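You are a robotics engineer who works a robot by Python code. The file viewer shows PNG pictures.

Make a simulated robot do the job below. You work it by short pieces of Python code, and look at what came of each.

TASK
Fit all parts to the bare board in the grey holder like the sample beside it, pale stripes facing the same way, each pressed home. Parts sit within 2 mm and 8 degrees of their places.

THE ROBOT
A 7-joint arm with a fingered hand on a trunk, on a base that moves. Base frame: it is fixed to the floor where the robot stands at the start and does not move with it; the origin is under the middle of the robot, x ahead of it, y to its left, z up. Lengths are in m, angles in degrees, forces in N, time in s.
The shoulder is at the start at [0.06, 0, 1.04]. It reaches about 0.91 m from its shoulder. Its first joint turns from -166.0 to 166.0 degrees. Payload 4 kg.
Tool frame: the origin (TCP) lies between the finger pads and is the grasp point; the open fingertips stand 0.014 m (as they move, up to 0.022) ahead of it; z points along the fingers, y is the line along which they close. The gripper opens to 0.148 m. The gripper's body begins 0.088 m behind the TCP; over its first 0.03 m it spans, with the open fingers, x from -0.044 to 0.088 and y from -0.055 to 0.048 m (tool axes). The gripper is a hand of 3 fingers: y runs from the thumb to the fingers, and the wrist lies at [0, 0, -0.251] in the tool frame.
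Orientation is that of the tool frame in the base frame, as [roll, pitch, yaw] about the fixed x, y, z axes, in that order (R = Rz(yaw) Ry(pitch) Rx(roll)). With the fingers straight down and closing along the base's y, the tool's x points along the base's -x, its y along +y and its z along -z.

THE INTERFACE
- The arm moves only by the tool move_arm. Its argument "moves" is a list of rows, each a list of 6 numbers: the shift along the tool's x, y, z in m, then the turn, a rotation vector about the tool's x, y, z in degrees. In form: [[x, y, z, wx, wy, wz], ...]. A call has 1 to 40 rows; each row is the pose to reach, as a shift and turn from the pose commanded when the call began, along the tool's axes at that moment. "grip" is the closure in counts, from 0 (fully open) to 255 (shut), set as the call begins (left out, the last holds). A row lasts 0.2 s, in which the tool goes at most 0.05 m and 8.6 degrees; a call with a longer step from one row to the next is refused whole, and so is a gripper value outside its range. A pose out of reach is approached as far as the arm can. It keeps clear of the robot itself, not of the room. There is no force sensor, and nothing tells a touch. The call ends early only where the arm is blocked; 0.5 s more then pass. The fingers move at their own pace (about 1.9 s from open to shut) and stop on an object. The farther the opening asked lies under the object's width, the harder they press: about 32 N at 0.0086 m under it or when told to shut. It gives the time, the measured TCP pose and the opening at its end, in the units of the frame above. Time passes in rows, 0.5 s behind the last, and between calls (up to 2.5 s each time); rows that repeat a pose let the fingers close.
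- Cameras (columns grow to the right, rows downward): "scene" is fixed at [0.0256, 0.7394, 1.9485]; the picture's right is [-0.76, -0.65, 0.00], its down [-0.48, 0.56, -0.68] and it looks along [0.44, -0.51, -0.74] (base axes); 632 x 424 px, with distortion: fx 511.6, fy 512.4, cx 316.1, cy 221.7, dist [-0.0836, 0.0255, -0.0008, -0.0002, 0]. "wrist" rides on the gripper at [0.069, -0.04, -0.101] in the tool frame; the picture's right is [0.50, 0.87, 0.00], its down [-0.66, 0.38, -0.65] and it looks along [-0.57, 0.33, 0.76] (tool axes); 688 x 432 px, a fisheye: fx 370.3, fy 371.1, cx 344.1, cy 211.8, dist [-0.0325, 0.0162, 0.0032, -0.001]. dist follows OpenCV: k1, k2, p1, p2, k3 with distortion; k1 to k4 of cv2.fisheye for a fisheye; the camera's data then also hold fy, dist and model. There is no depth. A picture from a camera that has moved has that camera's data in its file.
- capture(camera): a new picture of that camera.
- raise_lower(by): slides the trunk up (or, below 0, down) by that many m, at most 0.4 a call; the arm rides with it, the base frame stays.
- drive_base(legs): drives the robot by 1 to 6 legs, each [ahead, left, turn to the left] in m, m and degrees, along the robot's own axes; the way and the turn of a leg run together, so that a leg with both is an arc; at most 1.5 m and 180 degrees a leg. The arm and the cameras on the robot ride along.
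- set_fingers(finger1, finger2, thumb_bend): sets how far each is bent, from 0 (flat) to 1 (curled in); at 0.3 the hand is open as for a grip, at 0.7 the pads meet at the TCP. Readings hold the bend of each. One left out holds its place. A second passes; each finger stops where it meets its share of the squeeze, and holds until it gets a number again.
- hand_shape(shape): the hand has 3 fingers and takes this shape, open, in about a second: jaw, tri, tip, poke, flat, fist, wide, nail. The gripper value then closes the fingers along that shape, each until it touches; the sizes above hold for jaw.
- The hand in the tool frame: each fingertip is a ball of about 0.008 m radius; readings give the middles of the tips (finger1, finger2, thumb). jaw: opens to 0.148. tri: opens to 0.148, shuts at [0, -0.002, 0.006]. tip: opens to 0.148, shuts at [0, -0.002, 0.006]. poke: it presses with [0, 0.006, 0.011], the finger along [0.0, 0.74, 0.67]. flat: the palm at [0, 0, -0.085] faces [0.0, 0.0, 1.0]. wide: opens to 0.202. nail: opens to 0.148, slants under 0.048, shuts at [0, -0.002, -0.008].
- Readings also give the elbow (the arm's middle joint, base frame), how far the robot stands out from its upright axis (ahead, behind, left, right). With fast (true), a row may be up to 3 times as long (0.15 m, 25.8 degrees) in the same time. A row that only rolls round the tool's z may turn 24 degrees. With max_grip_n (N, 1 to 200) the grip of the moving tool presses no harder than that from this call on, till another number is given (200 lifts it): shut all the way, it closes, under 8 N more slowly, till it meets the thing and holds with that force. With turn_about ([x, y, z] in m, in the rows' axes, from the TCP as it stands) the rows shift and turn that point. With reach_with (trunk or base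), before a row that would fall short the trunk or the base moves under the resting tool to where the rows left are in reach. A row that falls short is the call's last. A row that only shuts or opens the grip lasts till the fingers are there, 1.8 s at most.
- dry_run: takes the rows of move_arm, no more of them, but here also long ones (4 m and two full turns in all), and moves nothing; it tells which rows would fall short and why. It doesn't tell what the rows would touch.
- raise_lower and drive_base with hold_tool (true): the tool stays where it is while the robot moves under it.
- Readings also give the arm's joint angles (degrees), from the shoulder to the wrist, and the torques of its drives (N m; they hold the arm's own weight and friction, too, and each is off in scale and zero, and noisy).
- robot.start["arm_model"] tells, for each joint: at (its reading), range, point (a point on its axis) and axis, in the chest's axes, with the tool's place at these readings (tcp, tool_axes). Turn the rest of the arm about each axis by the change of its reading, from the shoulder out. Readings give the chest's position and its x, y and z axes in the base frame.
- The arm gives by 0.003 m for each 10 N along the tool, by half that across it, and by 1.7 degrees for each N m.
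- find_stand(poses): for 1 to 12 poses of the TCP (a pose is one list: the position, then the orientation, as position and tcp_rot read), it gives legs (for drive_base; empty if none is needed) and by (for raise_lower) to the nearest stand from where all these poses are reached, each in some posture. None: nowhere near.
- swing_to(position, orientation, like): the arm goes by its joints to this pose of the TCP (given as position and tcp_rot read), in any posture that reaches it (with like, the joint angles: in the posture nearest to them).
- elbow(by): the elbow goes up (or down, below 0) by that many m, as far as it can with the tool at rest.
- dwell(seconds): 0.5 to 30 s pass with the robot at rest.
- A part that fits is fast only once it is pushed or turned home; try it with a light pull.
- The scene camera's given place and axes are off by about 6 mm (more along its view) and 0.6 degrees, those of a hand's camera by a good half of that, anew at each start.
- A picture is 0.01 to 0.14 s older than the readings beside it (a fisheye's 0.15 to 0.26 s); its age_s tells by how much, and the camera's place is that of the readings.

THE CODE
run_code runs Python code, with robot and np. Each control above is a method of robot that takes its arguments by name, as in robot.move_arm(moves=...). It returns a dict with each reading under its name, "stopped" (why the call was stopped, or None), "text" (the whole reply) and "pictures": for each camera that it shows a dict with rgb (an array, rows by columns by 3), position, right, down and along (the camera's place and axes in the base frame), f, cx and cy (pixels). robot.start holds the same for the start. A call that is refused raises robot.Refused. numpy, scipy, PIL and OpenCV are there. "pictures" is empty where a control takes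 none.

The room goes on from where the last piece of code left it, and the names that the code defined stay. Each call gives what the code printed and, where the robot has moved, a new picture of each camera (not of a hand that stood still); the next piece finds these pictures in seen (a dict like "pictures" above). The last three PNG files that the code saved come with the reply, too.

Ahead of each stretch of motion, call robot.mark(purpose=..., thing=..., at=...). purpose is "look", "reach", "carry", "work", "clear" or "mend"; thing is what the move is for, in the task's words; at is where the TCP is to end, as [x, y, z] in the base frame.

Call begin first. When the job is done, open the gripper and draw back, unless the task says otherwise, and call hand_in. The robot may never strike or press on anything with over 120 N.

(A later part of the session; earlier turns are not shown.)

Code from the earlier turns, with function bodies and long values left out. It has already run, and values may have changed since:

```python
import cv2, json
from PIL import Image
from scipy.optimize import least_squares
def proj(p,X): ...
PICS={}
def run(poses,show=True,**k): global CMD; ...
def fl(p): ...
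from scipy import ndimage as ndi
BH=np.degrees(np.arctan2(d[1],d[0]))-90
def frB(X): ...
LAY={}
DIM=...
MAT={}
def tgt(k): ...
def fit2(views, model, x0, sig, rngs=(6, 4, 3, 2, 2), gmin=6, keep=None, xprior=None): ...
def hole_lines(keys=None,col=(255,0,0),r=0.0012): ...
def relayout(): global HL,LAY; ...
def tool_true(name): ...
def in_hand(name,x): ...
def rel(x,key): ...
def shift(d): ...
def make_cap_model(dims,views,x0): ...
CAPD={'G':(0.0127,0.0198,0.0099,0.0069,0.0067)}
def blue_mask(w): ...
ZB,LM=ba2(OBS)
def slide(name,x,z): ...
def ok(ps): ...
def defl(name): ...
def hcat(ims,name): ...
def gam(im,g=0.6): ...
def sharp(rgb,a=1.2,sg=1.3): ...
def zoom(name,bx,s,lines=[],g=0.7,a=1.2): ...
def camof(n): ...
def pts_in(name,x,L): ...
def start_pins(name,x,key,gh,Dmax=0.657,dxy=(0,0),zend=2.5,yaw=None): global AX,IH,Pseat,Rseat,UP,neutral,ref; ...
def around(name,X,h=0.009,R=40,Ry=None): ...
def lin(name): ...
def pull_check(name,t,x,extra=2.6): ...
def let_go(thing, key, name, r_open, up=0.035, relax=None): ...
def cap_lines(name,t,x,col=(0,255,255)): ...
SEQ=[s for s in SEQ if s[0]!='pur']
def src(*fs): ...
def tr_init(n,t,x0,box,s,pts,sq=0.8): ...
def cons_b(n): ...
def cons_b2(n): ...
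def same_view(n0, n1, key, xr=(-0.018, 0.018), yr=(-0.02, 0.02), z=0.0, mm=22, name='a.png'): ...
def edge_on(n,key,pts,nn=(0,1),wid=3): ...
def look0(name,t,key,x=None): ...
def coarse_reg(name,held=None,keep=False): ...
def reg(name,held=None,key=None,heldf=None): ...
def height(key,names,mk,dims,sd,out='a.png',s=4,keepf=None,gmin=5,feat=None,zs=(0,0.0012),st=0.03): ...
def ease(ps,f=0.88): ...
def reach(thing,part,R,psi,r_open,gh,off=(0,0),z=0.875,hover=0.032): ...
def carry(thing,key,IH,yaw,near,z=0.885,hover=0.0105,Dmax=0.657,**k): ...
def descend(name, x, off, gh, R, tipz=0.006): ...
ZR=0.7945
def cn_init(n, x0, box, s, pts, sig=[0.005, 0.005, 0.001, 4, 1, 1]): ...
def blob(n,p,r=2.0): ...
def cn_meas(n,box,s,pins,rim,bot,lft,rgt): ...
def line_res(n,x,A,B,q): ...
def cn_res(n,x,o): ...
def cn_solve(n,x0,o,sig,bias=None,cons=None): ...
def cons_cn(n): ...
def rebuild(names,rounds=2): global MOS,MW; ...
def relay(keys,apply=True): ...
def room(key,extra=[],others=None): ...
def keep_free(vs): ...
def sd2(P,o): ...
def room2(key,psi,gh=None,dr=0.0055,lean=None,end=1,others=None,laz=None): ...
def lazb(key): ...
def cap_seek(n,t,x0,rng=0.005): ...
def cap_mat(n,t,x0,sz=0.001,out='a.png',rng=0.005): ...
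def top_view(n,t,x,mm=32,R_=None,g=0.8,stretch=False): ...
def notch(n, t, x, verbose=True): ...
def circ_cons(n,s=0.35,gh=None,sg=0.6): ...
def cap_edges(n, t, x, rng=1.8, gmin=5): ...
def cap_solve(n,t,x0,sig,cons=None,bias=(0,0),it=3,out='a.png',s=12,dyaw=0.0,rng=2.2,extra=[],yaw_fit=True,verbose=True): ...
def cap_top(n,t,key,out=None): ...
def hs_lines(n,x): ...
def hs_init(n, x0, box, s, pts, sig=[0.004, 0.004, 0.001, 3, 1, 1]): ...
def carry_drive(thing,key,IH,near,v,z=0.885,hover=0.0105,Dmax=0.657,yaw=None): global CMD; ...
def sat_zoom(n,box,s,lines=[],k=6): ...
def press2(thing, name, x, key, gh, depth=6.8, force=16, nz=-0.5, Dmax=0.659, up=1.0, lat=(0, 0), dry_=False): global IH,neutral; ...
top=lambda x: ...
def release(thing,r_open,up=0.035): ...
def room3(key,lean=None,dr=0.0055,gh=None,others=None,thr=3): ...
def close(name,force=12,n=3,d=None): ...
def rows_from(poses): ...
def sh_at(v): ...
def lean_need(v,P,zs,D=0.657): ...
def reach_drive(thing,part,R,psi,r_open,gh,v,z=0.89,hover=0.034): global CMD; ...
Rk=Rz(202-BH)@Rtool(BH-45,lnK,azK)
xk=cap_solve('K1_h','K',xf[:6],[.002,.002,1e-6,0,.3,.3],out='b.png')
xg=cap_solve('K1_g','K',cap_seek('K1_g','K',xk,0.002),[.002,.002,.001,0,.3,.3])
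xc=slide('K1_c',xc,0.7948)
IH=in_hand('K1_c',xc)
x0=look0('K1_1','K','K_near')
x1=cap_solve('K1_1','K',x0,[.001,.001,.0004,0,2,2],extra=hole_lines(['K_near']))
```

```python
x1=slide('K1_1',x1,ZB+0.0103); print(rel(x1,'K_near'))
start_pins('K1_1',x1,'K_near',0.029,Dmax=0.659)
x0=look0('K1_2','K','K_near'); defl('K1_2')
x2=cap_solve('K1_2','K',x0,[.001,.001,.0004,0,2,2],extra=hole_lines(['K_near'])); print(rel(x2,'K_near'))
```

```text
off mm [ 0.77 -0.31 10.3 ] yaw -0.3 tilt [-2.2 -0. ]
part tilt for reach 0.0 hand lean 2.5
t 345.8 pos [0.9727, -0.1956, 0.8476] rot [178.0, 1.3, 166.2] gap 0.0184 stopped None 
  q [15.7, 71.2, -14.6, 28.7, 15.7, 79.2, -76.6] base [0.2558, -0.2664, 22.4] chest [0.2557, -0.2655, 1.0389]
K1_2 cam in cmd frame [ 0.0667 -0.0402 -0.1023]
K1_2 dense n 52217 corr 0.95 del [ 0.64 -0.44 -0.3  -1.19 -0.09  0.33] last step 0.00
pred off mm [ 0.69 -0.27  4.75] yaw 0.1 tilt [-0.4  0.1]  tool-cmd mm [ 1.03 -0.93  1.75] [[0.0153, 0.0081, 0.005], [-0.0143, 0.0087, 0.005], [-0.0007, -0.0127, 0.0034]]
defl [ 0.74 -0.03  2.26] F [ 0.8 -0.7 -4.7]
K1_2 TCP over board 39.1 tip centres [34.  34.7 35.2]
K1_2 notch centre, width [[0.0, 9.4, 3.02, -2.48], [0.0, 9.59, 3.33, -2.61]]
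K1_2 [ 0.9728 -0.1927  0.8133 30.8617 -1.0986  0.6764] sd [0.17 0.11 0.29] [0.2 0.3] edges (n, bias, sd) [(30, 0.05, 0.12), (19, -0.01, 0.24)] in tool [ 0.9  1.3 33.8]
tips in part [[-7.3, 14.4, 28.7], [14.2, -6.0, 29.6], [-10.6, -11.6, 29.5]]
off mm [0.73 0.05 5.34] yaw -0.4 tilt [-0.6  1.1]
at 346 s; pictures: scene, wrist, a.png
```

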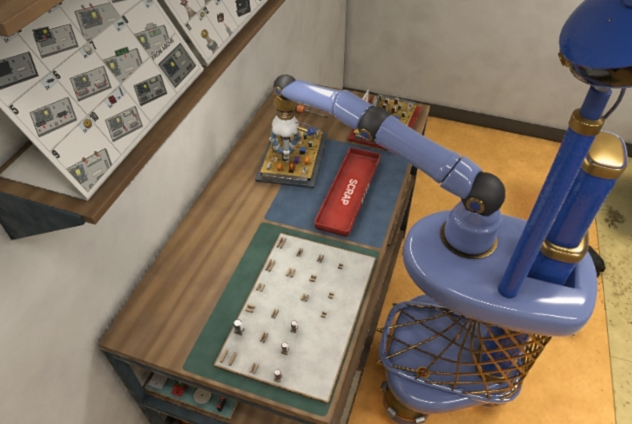

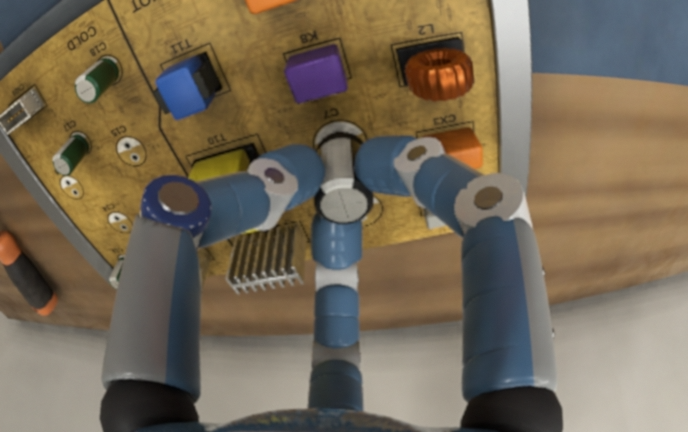

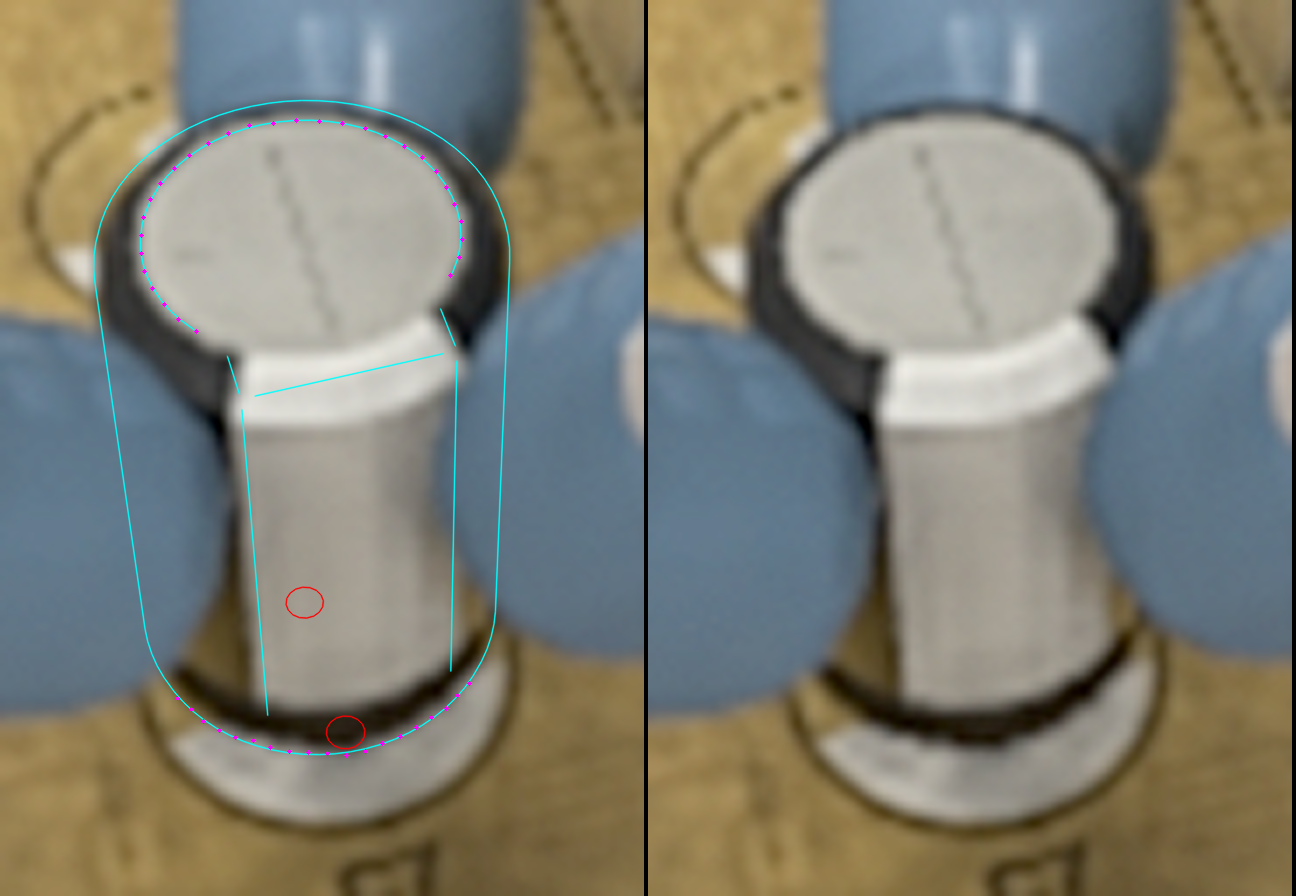

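```python
robot.mark(purpose='work',thing='black capacitor',at=fl(tool_true('K1_2')[0]-[0,0,0.0052]))
ps=[shift([-0.0002,-0.0001,-0.0012]),shift([-0.0004,-0.0002,-0.0023]),shift([-0.0004,-0.0002,-0.0024])]; ok(ps); run(ps)
x0=look0('K1_3','K','K_near'); defl('K1_3')
x3=cap_solve('K1_3','K',x0,[.001,.001,.0004,0,2,2],extra=hole_lines(['K_near'])); print(rel(x3,'K_near'))
```

```text
t 346.4 pos [0.9717, -0.1956, 0.8469] rot [178.0, 1.4, 166.2] gap 0.0184 stopped None 
  q [15.6, 70.5, -14.6, 30.4, 15.7, 78.1, -76.9] base [0.2558, -0.2664, 22.4] chest [0.2556, -0.2654, 1.0389]
K1_3 cam in cmd frame [ 0.0683 -0.041  -0.1019]
K1_3 dense n 51839 corr 0.95 del [ 0.61  1.41 -0.15  0.1   1.49 -0.28] last step 0.00
pred off mm [ 0.22 -0.31  3.24] yaw 0.1 tilt [-0.4 -0. ]  tool-cmd mm [ 0.91 -0.75  2.64] [[0.0153, 0.0081, 0.005], [-0.0143, 0.0087, 0.005], [-0.0007, -0.0127, 0.0034]]
defl [0.62 0.15 3.15] F [-0.7 -0.2 -7.5]
K1_3 TCP over board 37.5 tip centres [32.5 33.2 33.7]
K1_3 notch centre, width [[-0.25, 9.21, 3.31, -2.63], [0.0, 9.46, 3.47, -2.72]]
K1_3 [ 0.9726 -0.1928  0.8122 30.877  -0.9013  0.0133] sd [0.18 0.11 0.31] [0.2 0.3] edges (n, bias, sd) [(30, 0.04, 0.15), (19, -0.01, 0.3)] in tool [ 0.6  1.5 33.4]
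tips in part [[-7.3, 14.3, 28.4], [14.2, -6.0, 29.1], [-10.6, -11.7, 29.3]]
off mm [0.57 0.04 4.19] yaw -0.4 tilt [-0.8  0.5]
at 346 s; pictures: scene, wrist, a.png
```

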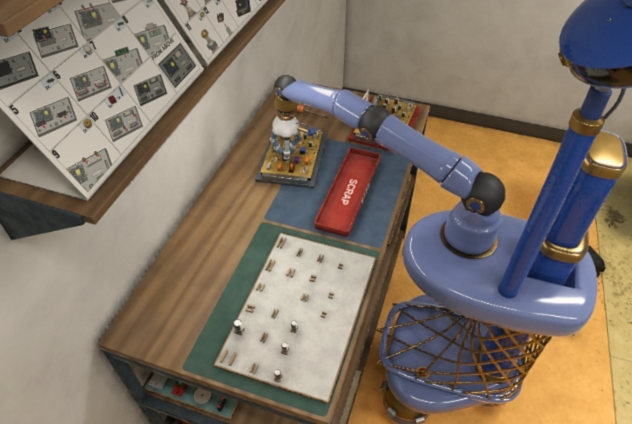

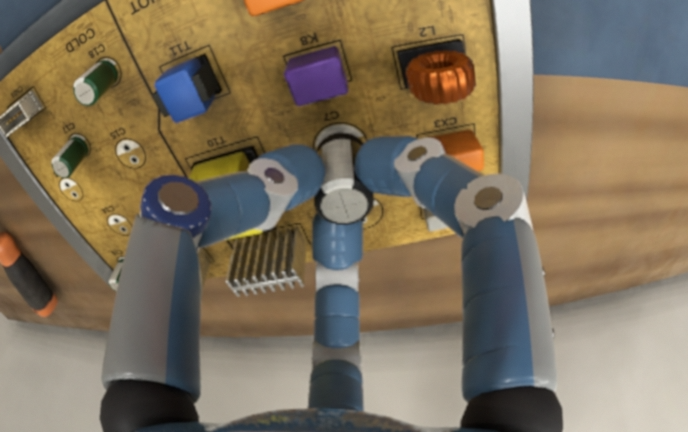

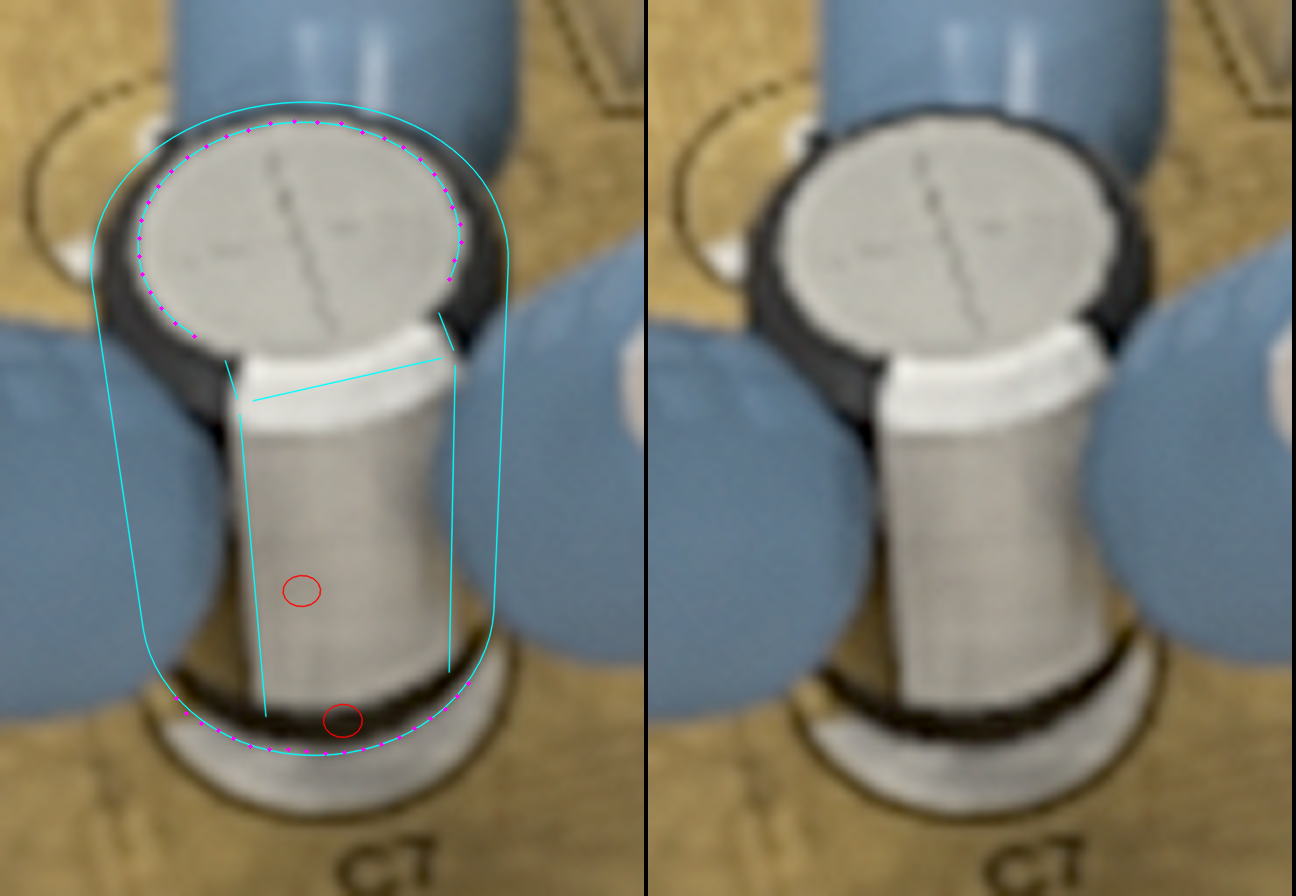

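```python
press2('black capacitor','K1_3',slide('K1_3',x3,ZB+0.0040),'K_near',0.029,depth=7.4,force=18,lat=(0.0003,0.0),Dmax=0.659)
x0=look0('K1_4','K','K_near'); defl('K1_4')
x4=cap_solve('K1_4','K',x0,[.001,.001,.0008,0,2,2],extra=hole_lines(['K_near'])); print(rel(x4,'K_near'))
cap_top('K1_4','K','K_near')
```

```text
left to the fingers 0.0 deg; turn 0.9; shift [-0.05 -0.3  -8.31]
t 347.7 pos [0.971, -0.1974, 0.8414] rot [176.6, 1.4, 166.2] gap 0.0186 stopped None 
  q [16.1, 70.2, -13.9, 31.9, 16.3, 76.7, -77.7] base [0.2558, -0.2664, 22.4] chest [0.2552, -0.2656, 1.0388]
K1_4 cam in cmd frame [ 0.0685 -0.0412 -0.1062]
K1_4 dense n 50630 corr 0.94 del [ 0.06 -0.28  0.21  0.18  1.12  0.11] last step 0.00
pred off mm [ 0.37 -0.04 -0.93] yaw -0.4 tilt [ 0.1 -0.4]  tool-cmd mm [ 0.11 -0.99  6.03] [[0.0146, 0.0084, 0.0051], [-0.0143, 0.0087, 0.005], [-0.0007, -0.0127, 0.0034]]
defl [-0.18 -0.09  6.53] F [ -1.7   1.4 -15.3]
K1_4 TCP over board 32.5 tip centres [27.6 28.4 28.4]
K1_4 notch centre, width [[0.0, 9.01, 1.99, -2.17], [0.0, 9.19, 2.48, -2.56]]
K1_4 [ 0.9704 -0.1938  0.8092 31.0285 -1.2418  2.5874] sd [0.17 0.11 0.3 ] [0.2 0.3] edges (n, bias, sd) [(30, 0.0, 0.2), (19, -0.0, 0.13)] in tool [ 2.3  0.4 31.3]
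tips in part [[-6.0, 13.9, 26.0], [14.6, -6.3, 28.0], [-10.1, -11.9, 26.8]]
off mm [-1.84  0.3   1.23] yaw -0.3 tilt [0.3 2.9]
K1_4 foot [ 0.64 -0.17] top [ 0.81 -0.09]
at 348 s; pictures: scene, wrist, a.png
```

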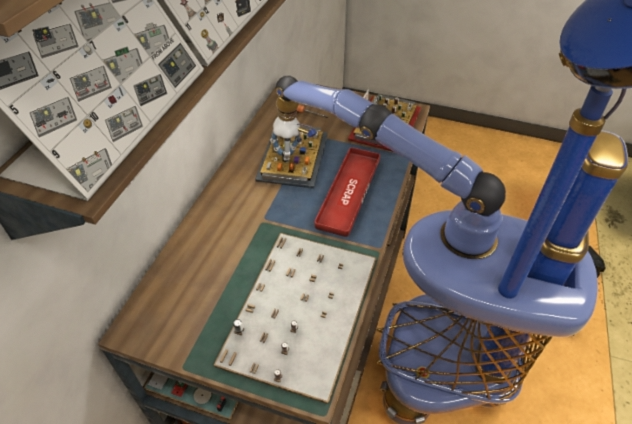

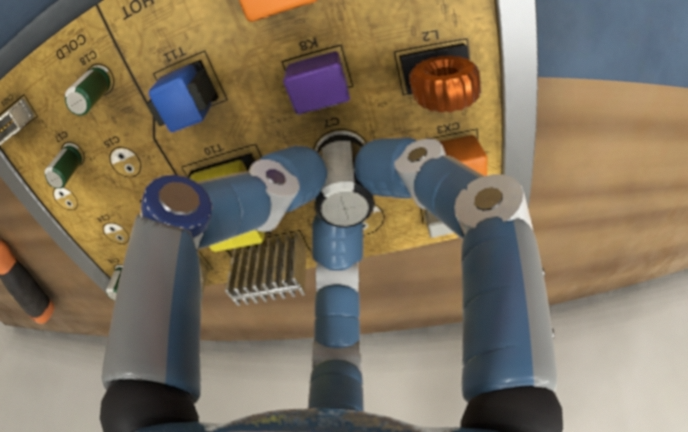

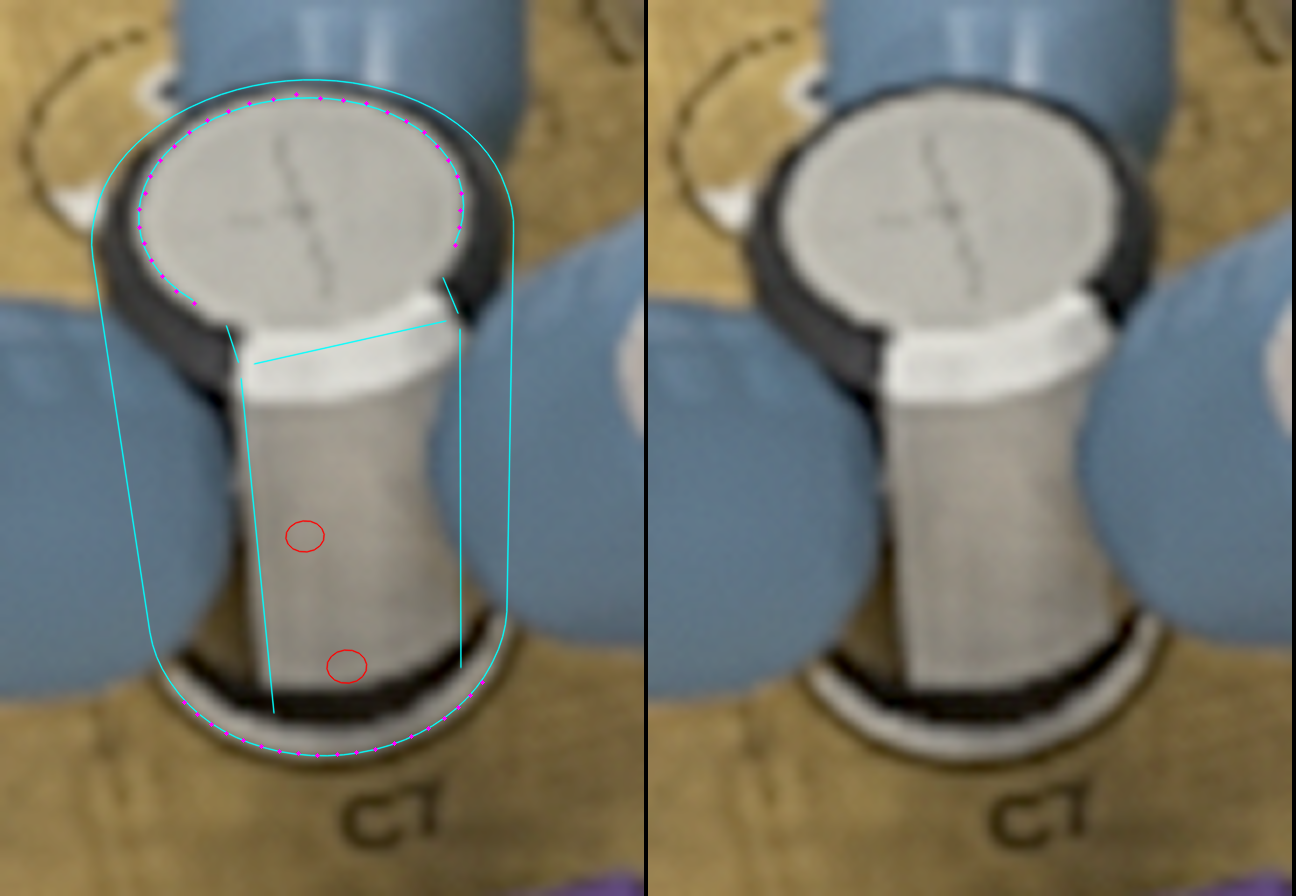

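```python
def ring_r(n,key,a0=0,a1=360,rs=np.arange(0.005,0.015,0.0001),z=0.0,ret=False):
    an=np.radians(np.arange(a0,a1,4.0)); G_=lin(n).mean(2); bm=blue_mask(PICS[n]); prof=[]
    for r in rs:
        q=proj(camof(n),frB(np.c_[LAY[key][0]+r*np.cos(an),LAY[key][1]+r*np.sin(an),np.full(len(an),z)])); prof.append(ndi.map_coordinates(G_,q.T[::-1],order=3))
    prof=np.array(prof)
    return prof if ret else rs[np.argmin(prof.mean(1))]*1e3
for n_,k in [('B1_r','K_far'),('B1_r','B_b'),('B1_r','B_c'),('G2_r','B_a'),('hs2_r','G_far'),('hs2_r','B_a'),('hs1_r','K_far'),('hs1_r','K_near'),('ind_r','K_near'),('pur2_r','K_near'),('or2_r','K_near'),('or2_r','K_far'),('con2_r','G_mid'),('bare1','K_near'),('bare1','B_a'),('bare1','G_far')]:
    lo={'K':0.009,'B':0.007,'G':0.0055}[k[0]]; rs=np.arange(lo,lo+0.005,0.0001); p=ring_r(n_,k,-75,75,rs,ret=True); print(n_,k,'ring r %.2f'%(rs[np.argmin(p.mean(1))]*1e3),'contrast %.2f'%(p.mean(1).min()/p.mean(1).max()),'pitch %.2f'%(np.linalg.norm(HL[(k,0)]-HL[(k,1)])*1e3))
def tipr(n):
    T=np.array(PICS[n]['read']['fingertips'])[:,:2]*1e3; s=least_squares(lambda v:np.hypot(*(T-v[:2]).T)-v[2],[0,0,14]); return round(s.x[2],2)
for p_ in(['G1_c','G1_p','G1_p2','G3_c','G3_p','G3_p2','G2_c','G2_p','G2_p2'],['B1_c','B1_1','B1_2','B1_4'],['K1_c','K1_1','K1_2','K1_4']): print([tipr(n_) for n_ in p_])
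```

```text
B1_r K_far ring r 11.80 contrast 0.56 pitch 10.07
B1_r B_b ring r 8.80 contrast 0.54 pitch 7.73
B1_r B_c ring r 8.90 contrast 0.51 pitch 7.71
G2_r B_a ring r 8.90 contrast 0.52 pitch 7.72
hs2_r G_far ring r 7.50 contrast 0.45 pitch 6.16
hs2_r B_a ring r 8.80 contrast 0.44 pitch 7.72
hs1_r K_far ring r 11.90 contrast 0.41 pitch 10.07
hs1_r K_near ring r 11.80 contrast 0.39 pitch 10.08
ind_r K_near ring r 9.00 contrast 0.76 pitch 10.08
pur2_r K_near ring r 11.80 contrast 0.46 pitch 10.08
or2_r K_near ring r 11.80 contrast 0.67 pitch 10.08
or2_r K_far ring r 12.00 contrast 0.63 pitch 10.07
con2_r G_mid ring r 7.30 contrast 0.37 pitch 6.24
bare1 K_near ring r 12.00 contrast 0.62 pitch 10.08
bare1 B_a ring r 9.00 contrast 0.75 pitch 7.72
bare1 G_far ring r 7.80 contrast 0.81 pitch 6.16
[np.float64(11.1), np.float64(10.82), np.float64(10.79), np.float64(11.3), np.float64(11.26), np.float64(11.24), np.float64(12.28), np.float64(12.1), np.float64(11.72)]
[np.float64(13.72), np.float64(13.54), np.float64(13.54), np.float64(12.61)]
[np.float64(15.86), np.float64(15.36), np.float64(15.75), np.float64(15.54)]
at 348 s; pictures: none, as the robot has not moved
```

```python
ims=[]
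for n_,p_,yw in [('con2_h','K1',202),('blue_h','K1',202),('yel_h','K2',22),('K1_h','K1',202),('K1_g','K1',202)]:
    x_=cap_seek(n_,'K',np.r_[MAT[p_][:2],ZR,yw,0,0],0.006); vs=[(PICS[n_],camof(n_),None,None)]; x0=np.r_[x_,CAPD['K']]
    xf,sd,data,md=fit2(vs,make_cap_model(None,vs,x0),x0,[.002,.002,0,0,0,0,.001,.002,.001,0,0],rngs=(3,2,1.5,1.5),keep=keep_free(vs))
    c=camof(n_)['position']-xf[:3]; print(n_,xf[:2],(xf[6:9]*1e3).round(2),(sd[6:9]*1e3).round(2),'incl %.0f'%np.degrees(np.arctan2(np.hypot(*c[:2]),c[2])))
    ims.append(zoom(n_,around(n_,xf,0.017,40,52),4,cap_lines(n_,'K',xf)))
hcat(ims,'a.png')
x4=cap_top('K1_4','K','K_near',out='b.png'); print(in_hand('K1_4',x4)[0]*1e3)
```

```text
con2_h [0.6498 0.292 ] [21.45 34.33 16.39] [0.11 0.17 0.08] incl 32
blue_h [0.6536 0.291 ] [20.64 33.89 16.06] [0.12 0.31 0.14] incl 34
yel_h [0.6225 0.3597] [21.3  34.51 16.41] [0.09 0.16 0.09] incl 32
K1_h [0.6487 0.2929] [21.67 34.29 16.5 ] [0.09 0.19 0.09] incl 28
K1_g [0.6503 0.2906] [21.37 34.53 16.45] [0.09 0.15 0.08] incl 33
K1_4 foot [ 0.64 -0.17] top [ 0.81 -0.09]
[ 0.2318  1.7311 32.7   ]
at 348 s; pictures: a.png, b.png
```

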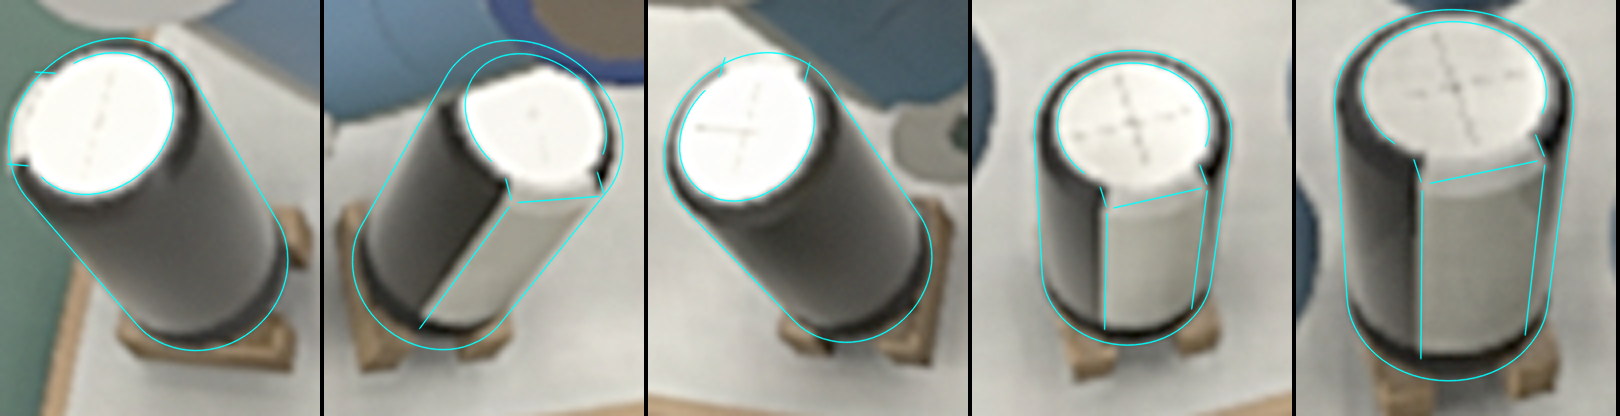

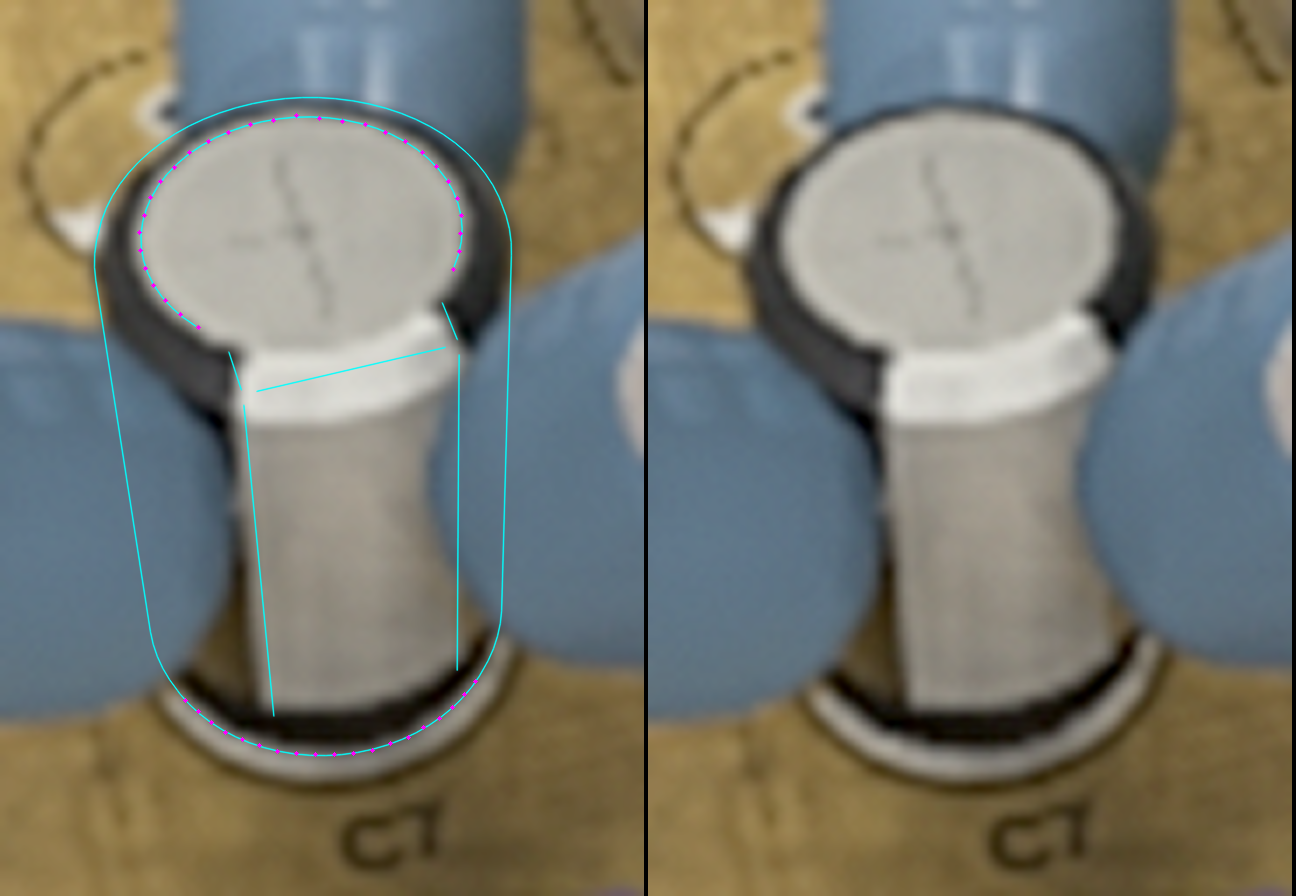

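```python
def disc(n,t,x,free_tilt=False):
    x=np.array(x,float)
    for k in range(3):
        kind,an,e,nn,r,zz=cap_edges(n,t,x,1.5)[0]; L=np.c_[r*np.cos(an),r*np.sin(an),np.full(len(an),zz)]
        s_=least_squares(lambda v:((e-pts_in(n,np.r_[x[:3]+v*1e-3,x[3:]],L))*nn).sum(1),[0,0,0],loss='soft_l1',f_scale=0.2); x[:3]+=s_.x*1e-3
    sd=np.sqrt(np.diag(np.linalg.inv(s_.jac.T@s_.jac)))*s_.fun.std(); return x,sd
for n_,x_,t_,k_ in [('K1_1',x1,'K','K_near'),('K1_2',x2,'K','K_near'),('K1_3',x3,'K','K_near'),('K1_4',x4,'K','K_near')]:
    y,sd=disc(n_,t_,x_); print(n_,rel(y,k_),sd.round(2),(in_hand(n_,y)[0]*1e3).round(2))
for n_,z_ in [('B1_1',9.6),('B1_2',5.5),('B1_3',4),('B1_4',0),('B1_4u',0),('B1_r',0)]:
    y,sd=disc(n_,'B',cap_seek(n_,'B',np.r_[tgt('B_a')+[0,0,z_*1e-3],BH,0,0],0.002)); print(n_,rel(y,'B_a'),sd.round(2),(in_hand(n_,y)[0]*1e3).round(2))
```

```text
K1_1 off mm [ 0.35 -0.19 10.84] yaw -0.3 tilt [-2.2 -0. ] [0.12 0.04 0.13] [ 1.03  0.79 33.8 ]
K1_2 off mm [0.52 0.1  5.58] yaw -0.4 tilt [-0.6  1.1] [0.13 0.05 0.15] [ 1.04  1.16 33.52]
K1_3 off mm [0.36 0.08 4.42] yaw -0.4 tilt [-0.8  0.5] [0.17 0.06 0.19] [ 0.82  1.41 33.19]
K1_4 off mm [ 0.52 -0.15  0.13] yaw 0.0 tilt [-0.1  0.3] [0.14 0.05 0.15] [ 0.33  1.67 32.57]
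B1_1 off mm [-0.63  0.09 10.41] yaw 0.0 tilt [0. 0.] [0.12 0.06 0.2 ] [-0.25  1.3  24.79]
B1_2 off mm [1.1  0.16 6.89] yaw 0.0 tilt [0. 0.] [0.15 0.07 0.23] [ 0.56  0.68 24.01]
B1_3 off mm [0.97 0.32 5.04] yaw 0.0 tilt [0. 0.] [0.14 0.07 0.22] [ 0.3   0.76 24.25]
B1_4 off mm [1.   0.02 1.5 ] yaw 0.0 tilt [0. 0.] [0.16 0.08 0.25] [ 0.63  0.88 22.84]
B1_4u off mm [ 1.24 -0.08  1.69] yaw 0.0 tilt [0. 0.] [0.16 0.08 0.25] [ 0.64  0.84 23.48]
B1_r off mm [ 1.08 -0.05  1.71] yaw 0.0 tilt [0. 0.] [0.18 0.09 0.39] [-2.76  2.6  61.94]
at 348 s; pictures: none, as the robot has not moved
```

```python
xs=np.r_[tgt('K_near'),BH,0,0]
rose,n=pull_check('K1_4','K',xs,extra=2.3)
xu=cap_top(n,'K','K_near',out='a.png'); print(rel(disc(n,'K',xu)[0],'K_near'))
```

```text
K1_4u cam in cmd frame [ 0.0677 -0.04   -0.1001]
K1_4u dense n 50957 corr 0.94 del [-0.77 -2.06  0.65 -3.45 -0.13 -1.01] last step 0.00
rose 0.82
defl [-0.06  0.01 -1.48] F [-1.7  2.1  2.7]
K1_4u TCP over board 33.4 tip centres [28.4 27.8 27.9]
K1_4u foot [ 0.59 -0.18] top [ 0.73 -0.12]
off mm [ 0.64 -0.19 -0.05] yaw 0.0 tilt [-0.1  0.2]
at 348 s; pictures: scene, wrist, a.png
```

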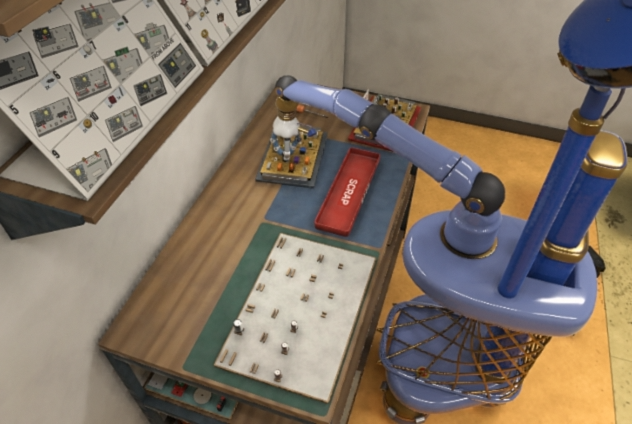

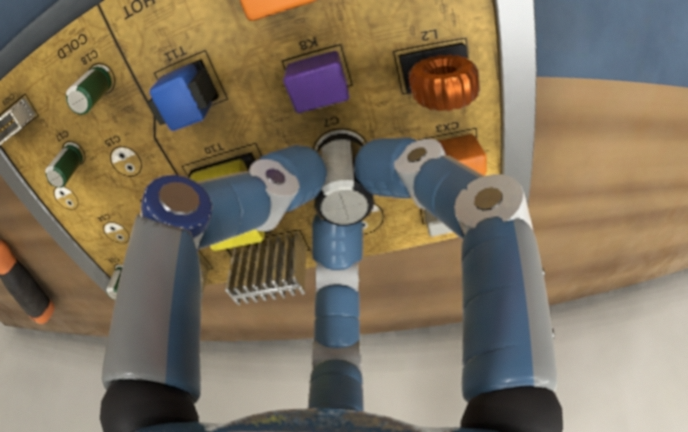

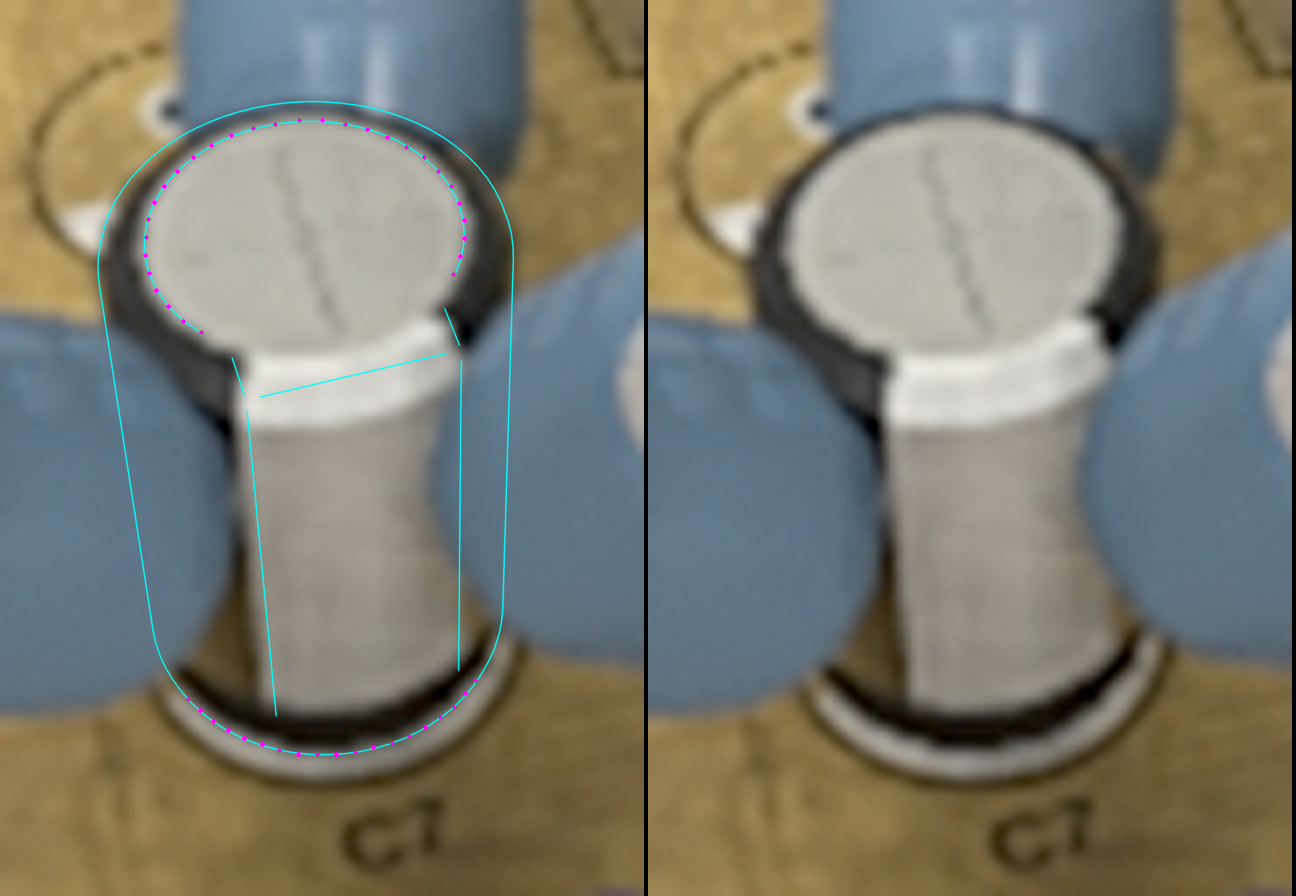

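```python
m=let_go('black capacitor','K_near','K1_4',0.0215,up=0.038,relax=n)
cap_top(m,'K','K_near',out='a.png')
ims=[]
for p_,n_,yw in [('B4','K1_h',202),('B3','K1_h',22),('B4','K1_g',202),('B3','K1_g',22),('B2','K1_g',22)]:
    x_=cap_seek(n_,'B',np.r_[MAT[p_][:2],ZR,yw,0,0],0.008); print(p_,n_,x_[:2]); ims.append(zoom(n_,around(n_,x_,0.012,26,32),6,cap_lines(n_,'B',x_)))
hcat(ims,'b.png')
```

```text
t 351.3 pos [0.9705, -0.1966, 0.8777] rot [176.7, 1.8, 166.1] gap 0.0269 stopped None 
  q [16.2, 67.5, -13.8, 30.6, 15.7, 80.2, -77.1] base [0.2558, -0.2664, 22.4] chest [0.2553, -0.2647, 1.039]
K1_r cam in cmd frame [ 0.0684 -0.0393 -0.0997]
K1_r dense n 52558 corr 0.94 del [-1.21 -0.86  0.21 -0.85  0.69  0.25] last step 0.00
K1_r foot [ 0.7  -0.18] top [ 0.67 -0.03]
B4 K1_h [0.4562 0.3872]
B3 K1_h [0.4942 0.3229]
B4 K1_g [0.4586 0.3845]
B3 K1_g [0.496  0.3208]
B2 K1_g [0.5205 0.2594]
at 351 s; pictures: scene, wrist, a.png, b.png
```

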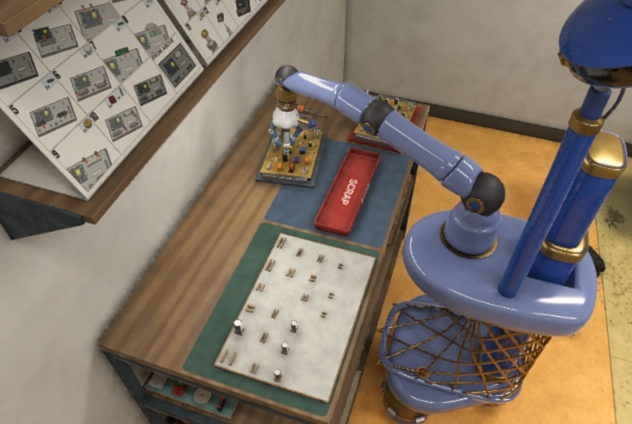

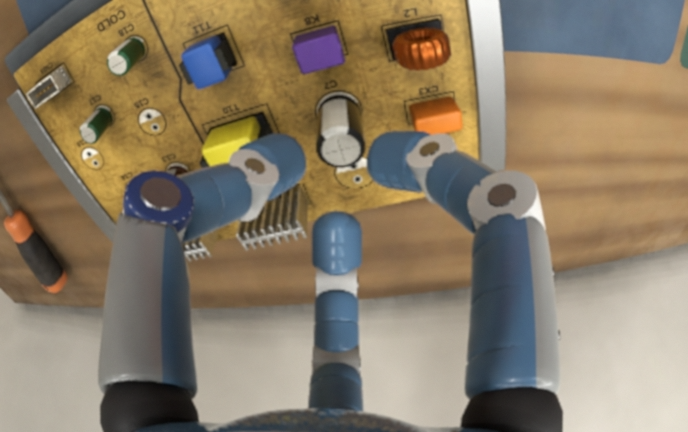

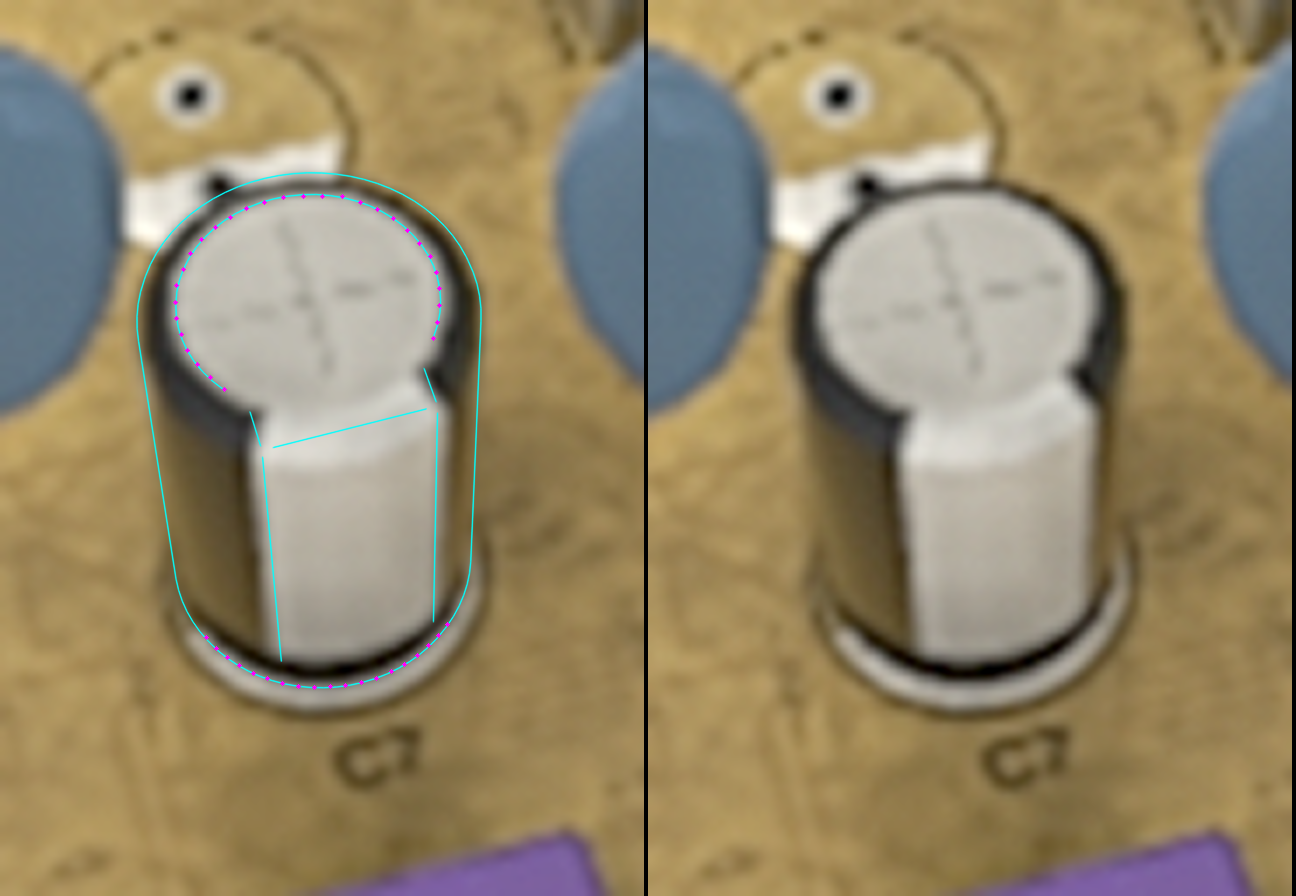

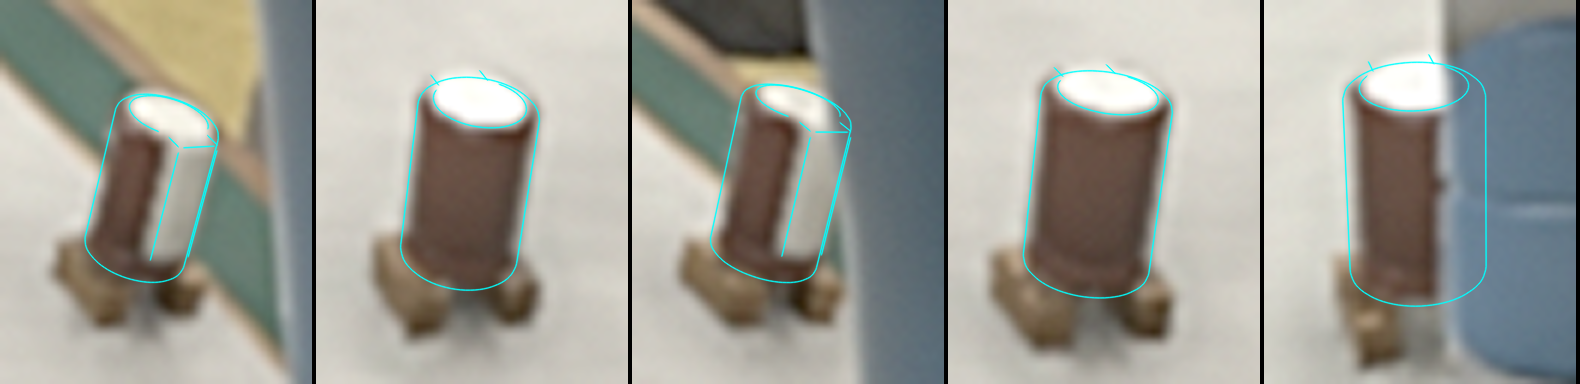

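```python
w=PICS['samp1']; Image.fromarray(cv2.resize(gam(sharp(w['rgb'],1.0),0.8),None,fx=2.6,fy=2.6,interpolation=cv2.INTER_CUBIC)).save('a.png'); print(w['position'])
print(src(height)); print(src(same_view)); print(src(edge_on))
```

```text
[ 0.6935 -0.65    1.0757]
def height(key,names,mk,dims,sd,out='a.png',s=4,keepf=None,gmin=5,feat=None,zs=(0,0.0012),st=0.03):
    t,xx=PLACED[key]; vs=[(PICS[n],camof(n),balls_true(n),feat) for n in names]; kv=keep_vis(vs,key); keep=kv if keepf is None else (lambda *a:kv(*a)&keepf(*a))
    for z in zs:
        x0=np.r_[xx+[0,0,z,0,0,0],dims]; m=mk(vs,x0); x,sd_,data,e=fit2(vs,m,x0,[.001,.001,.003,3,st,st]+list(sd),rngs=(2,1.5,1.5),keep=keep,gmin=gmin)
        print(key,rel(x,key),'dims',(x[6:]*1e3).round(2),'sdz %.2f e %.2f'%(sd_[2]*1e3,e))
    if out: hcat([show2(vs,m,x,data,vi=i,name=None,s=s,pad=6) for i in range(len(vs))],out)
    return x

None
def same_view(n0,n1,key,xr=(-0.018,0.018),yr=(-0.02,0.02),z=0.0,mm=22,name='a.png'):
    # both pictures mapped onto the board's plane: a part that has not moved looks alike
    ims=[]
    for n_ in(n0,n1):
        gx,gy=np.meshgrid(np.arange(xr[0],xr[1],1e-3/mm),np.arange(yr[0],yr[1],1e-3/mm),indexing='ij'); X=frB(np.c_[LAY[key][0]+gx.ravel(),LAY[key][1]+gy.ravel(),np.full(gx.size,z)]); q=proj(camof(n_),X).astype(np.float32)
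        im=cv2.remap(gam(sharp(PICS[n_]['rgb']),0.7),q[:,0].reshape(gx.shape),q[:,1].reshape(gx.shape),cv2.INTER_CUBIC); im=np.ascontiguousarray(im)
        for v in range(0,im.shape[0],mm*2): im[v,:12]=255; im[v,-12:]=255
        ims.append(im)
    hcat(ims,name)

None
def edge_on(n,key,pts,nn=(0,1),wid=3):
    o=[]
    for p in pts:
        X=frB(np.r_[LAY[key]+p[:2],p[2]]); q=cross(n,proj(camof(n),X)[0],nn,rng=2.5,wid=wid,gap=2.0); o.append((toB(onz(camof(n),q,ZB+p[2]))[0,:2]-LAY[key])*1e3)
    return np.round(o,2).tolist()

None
at 351 s; pictures: a.png
```

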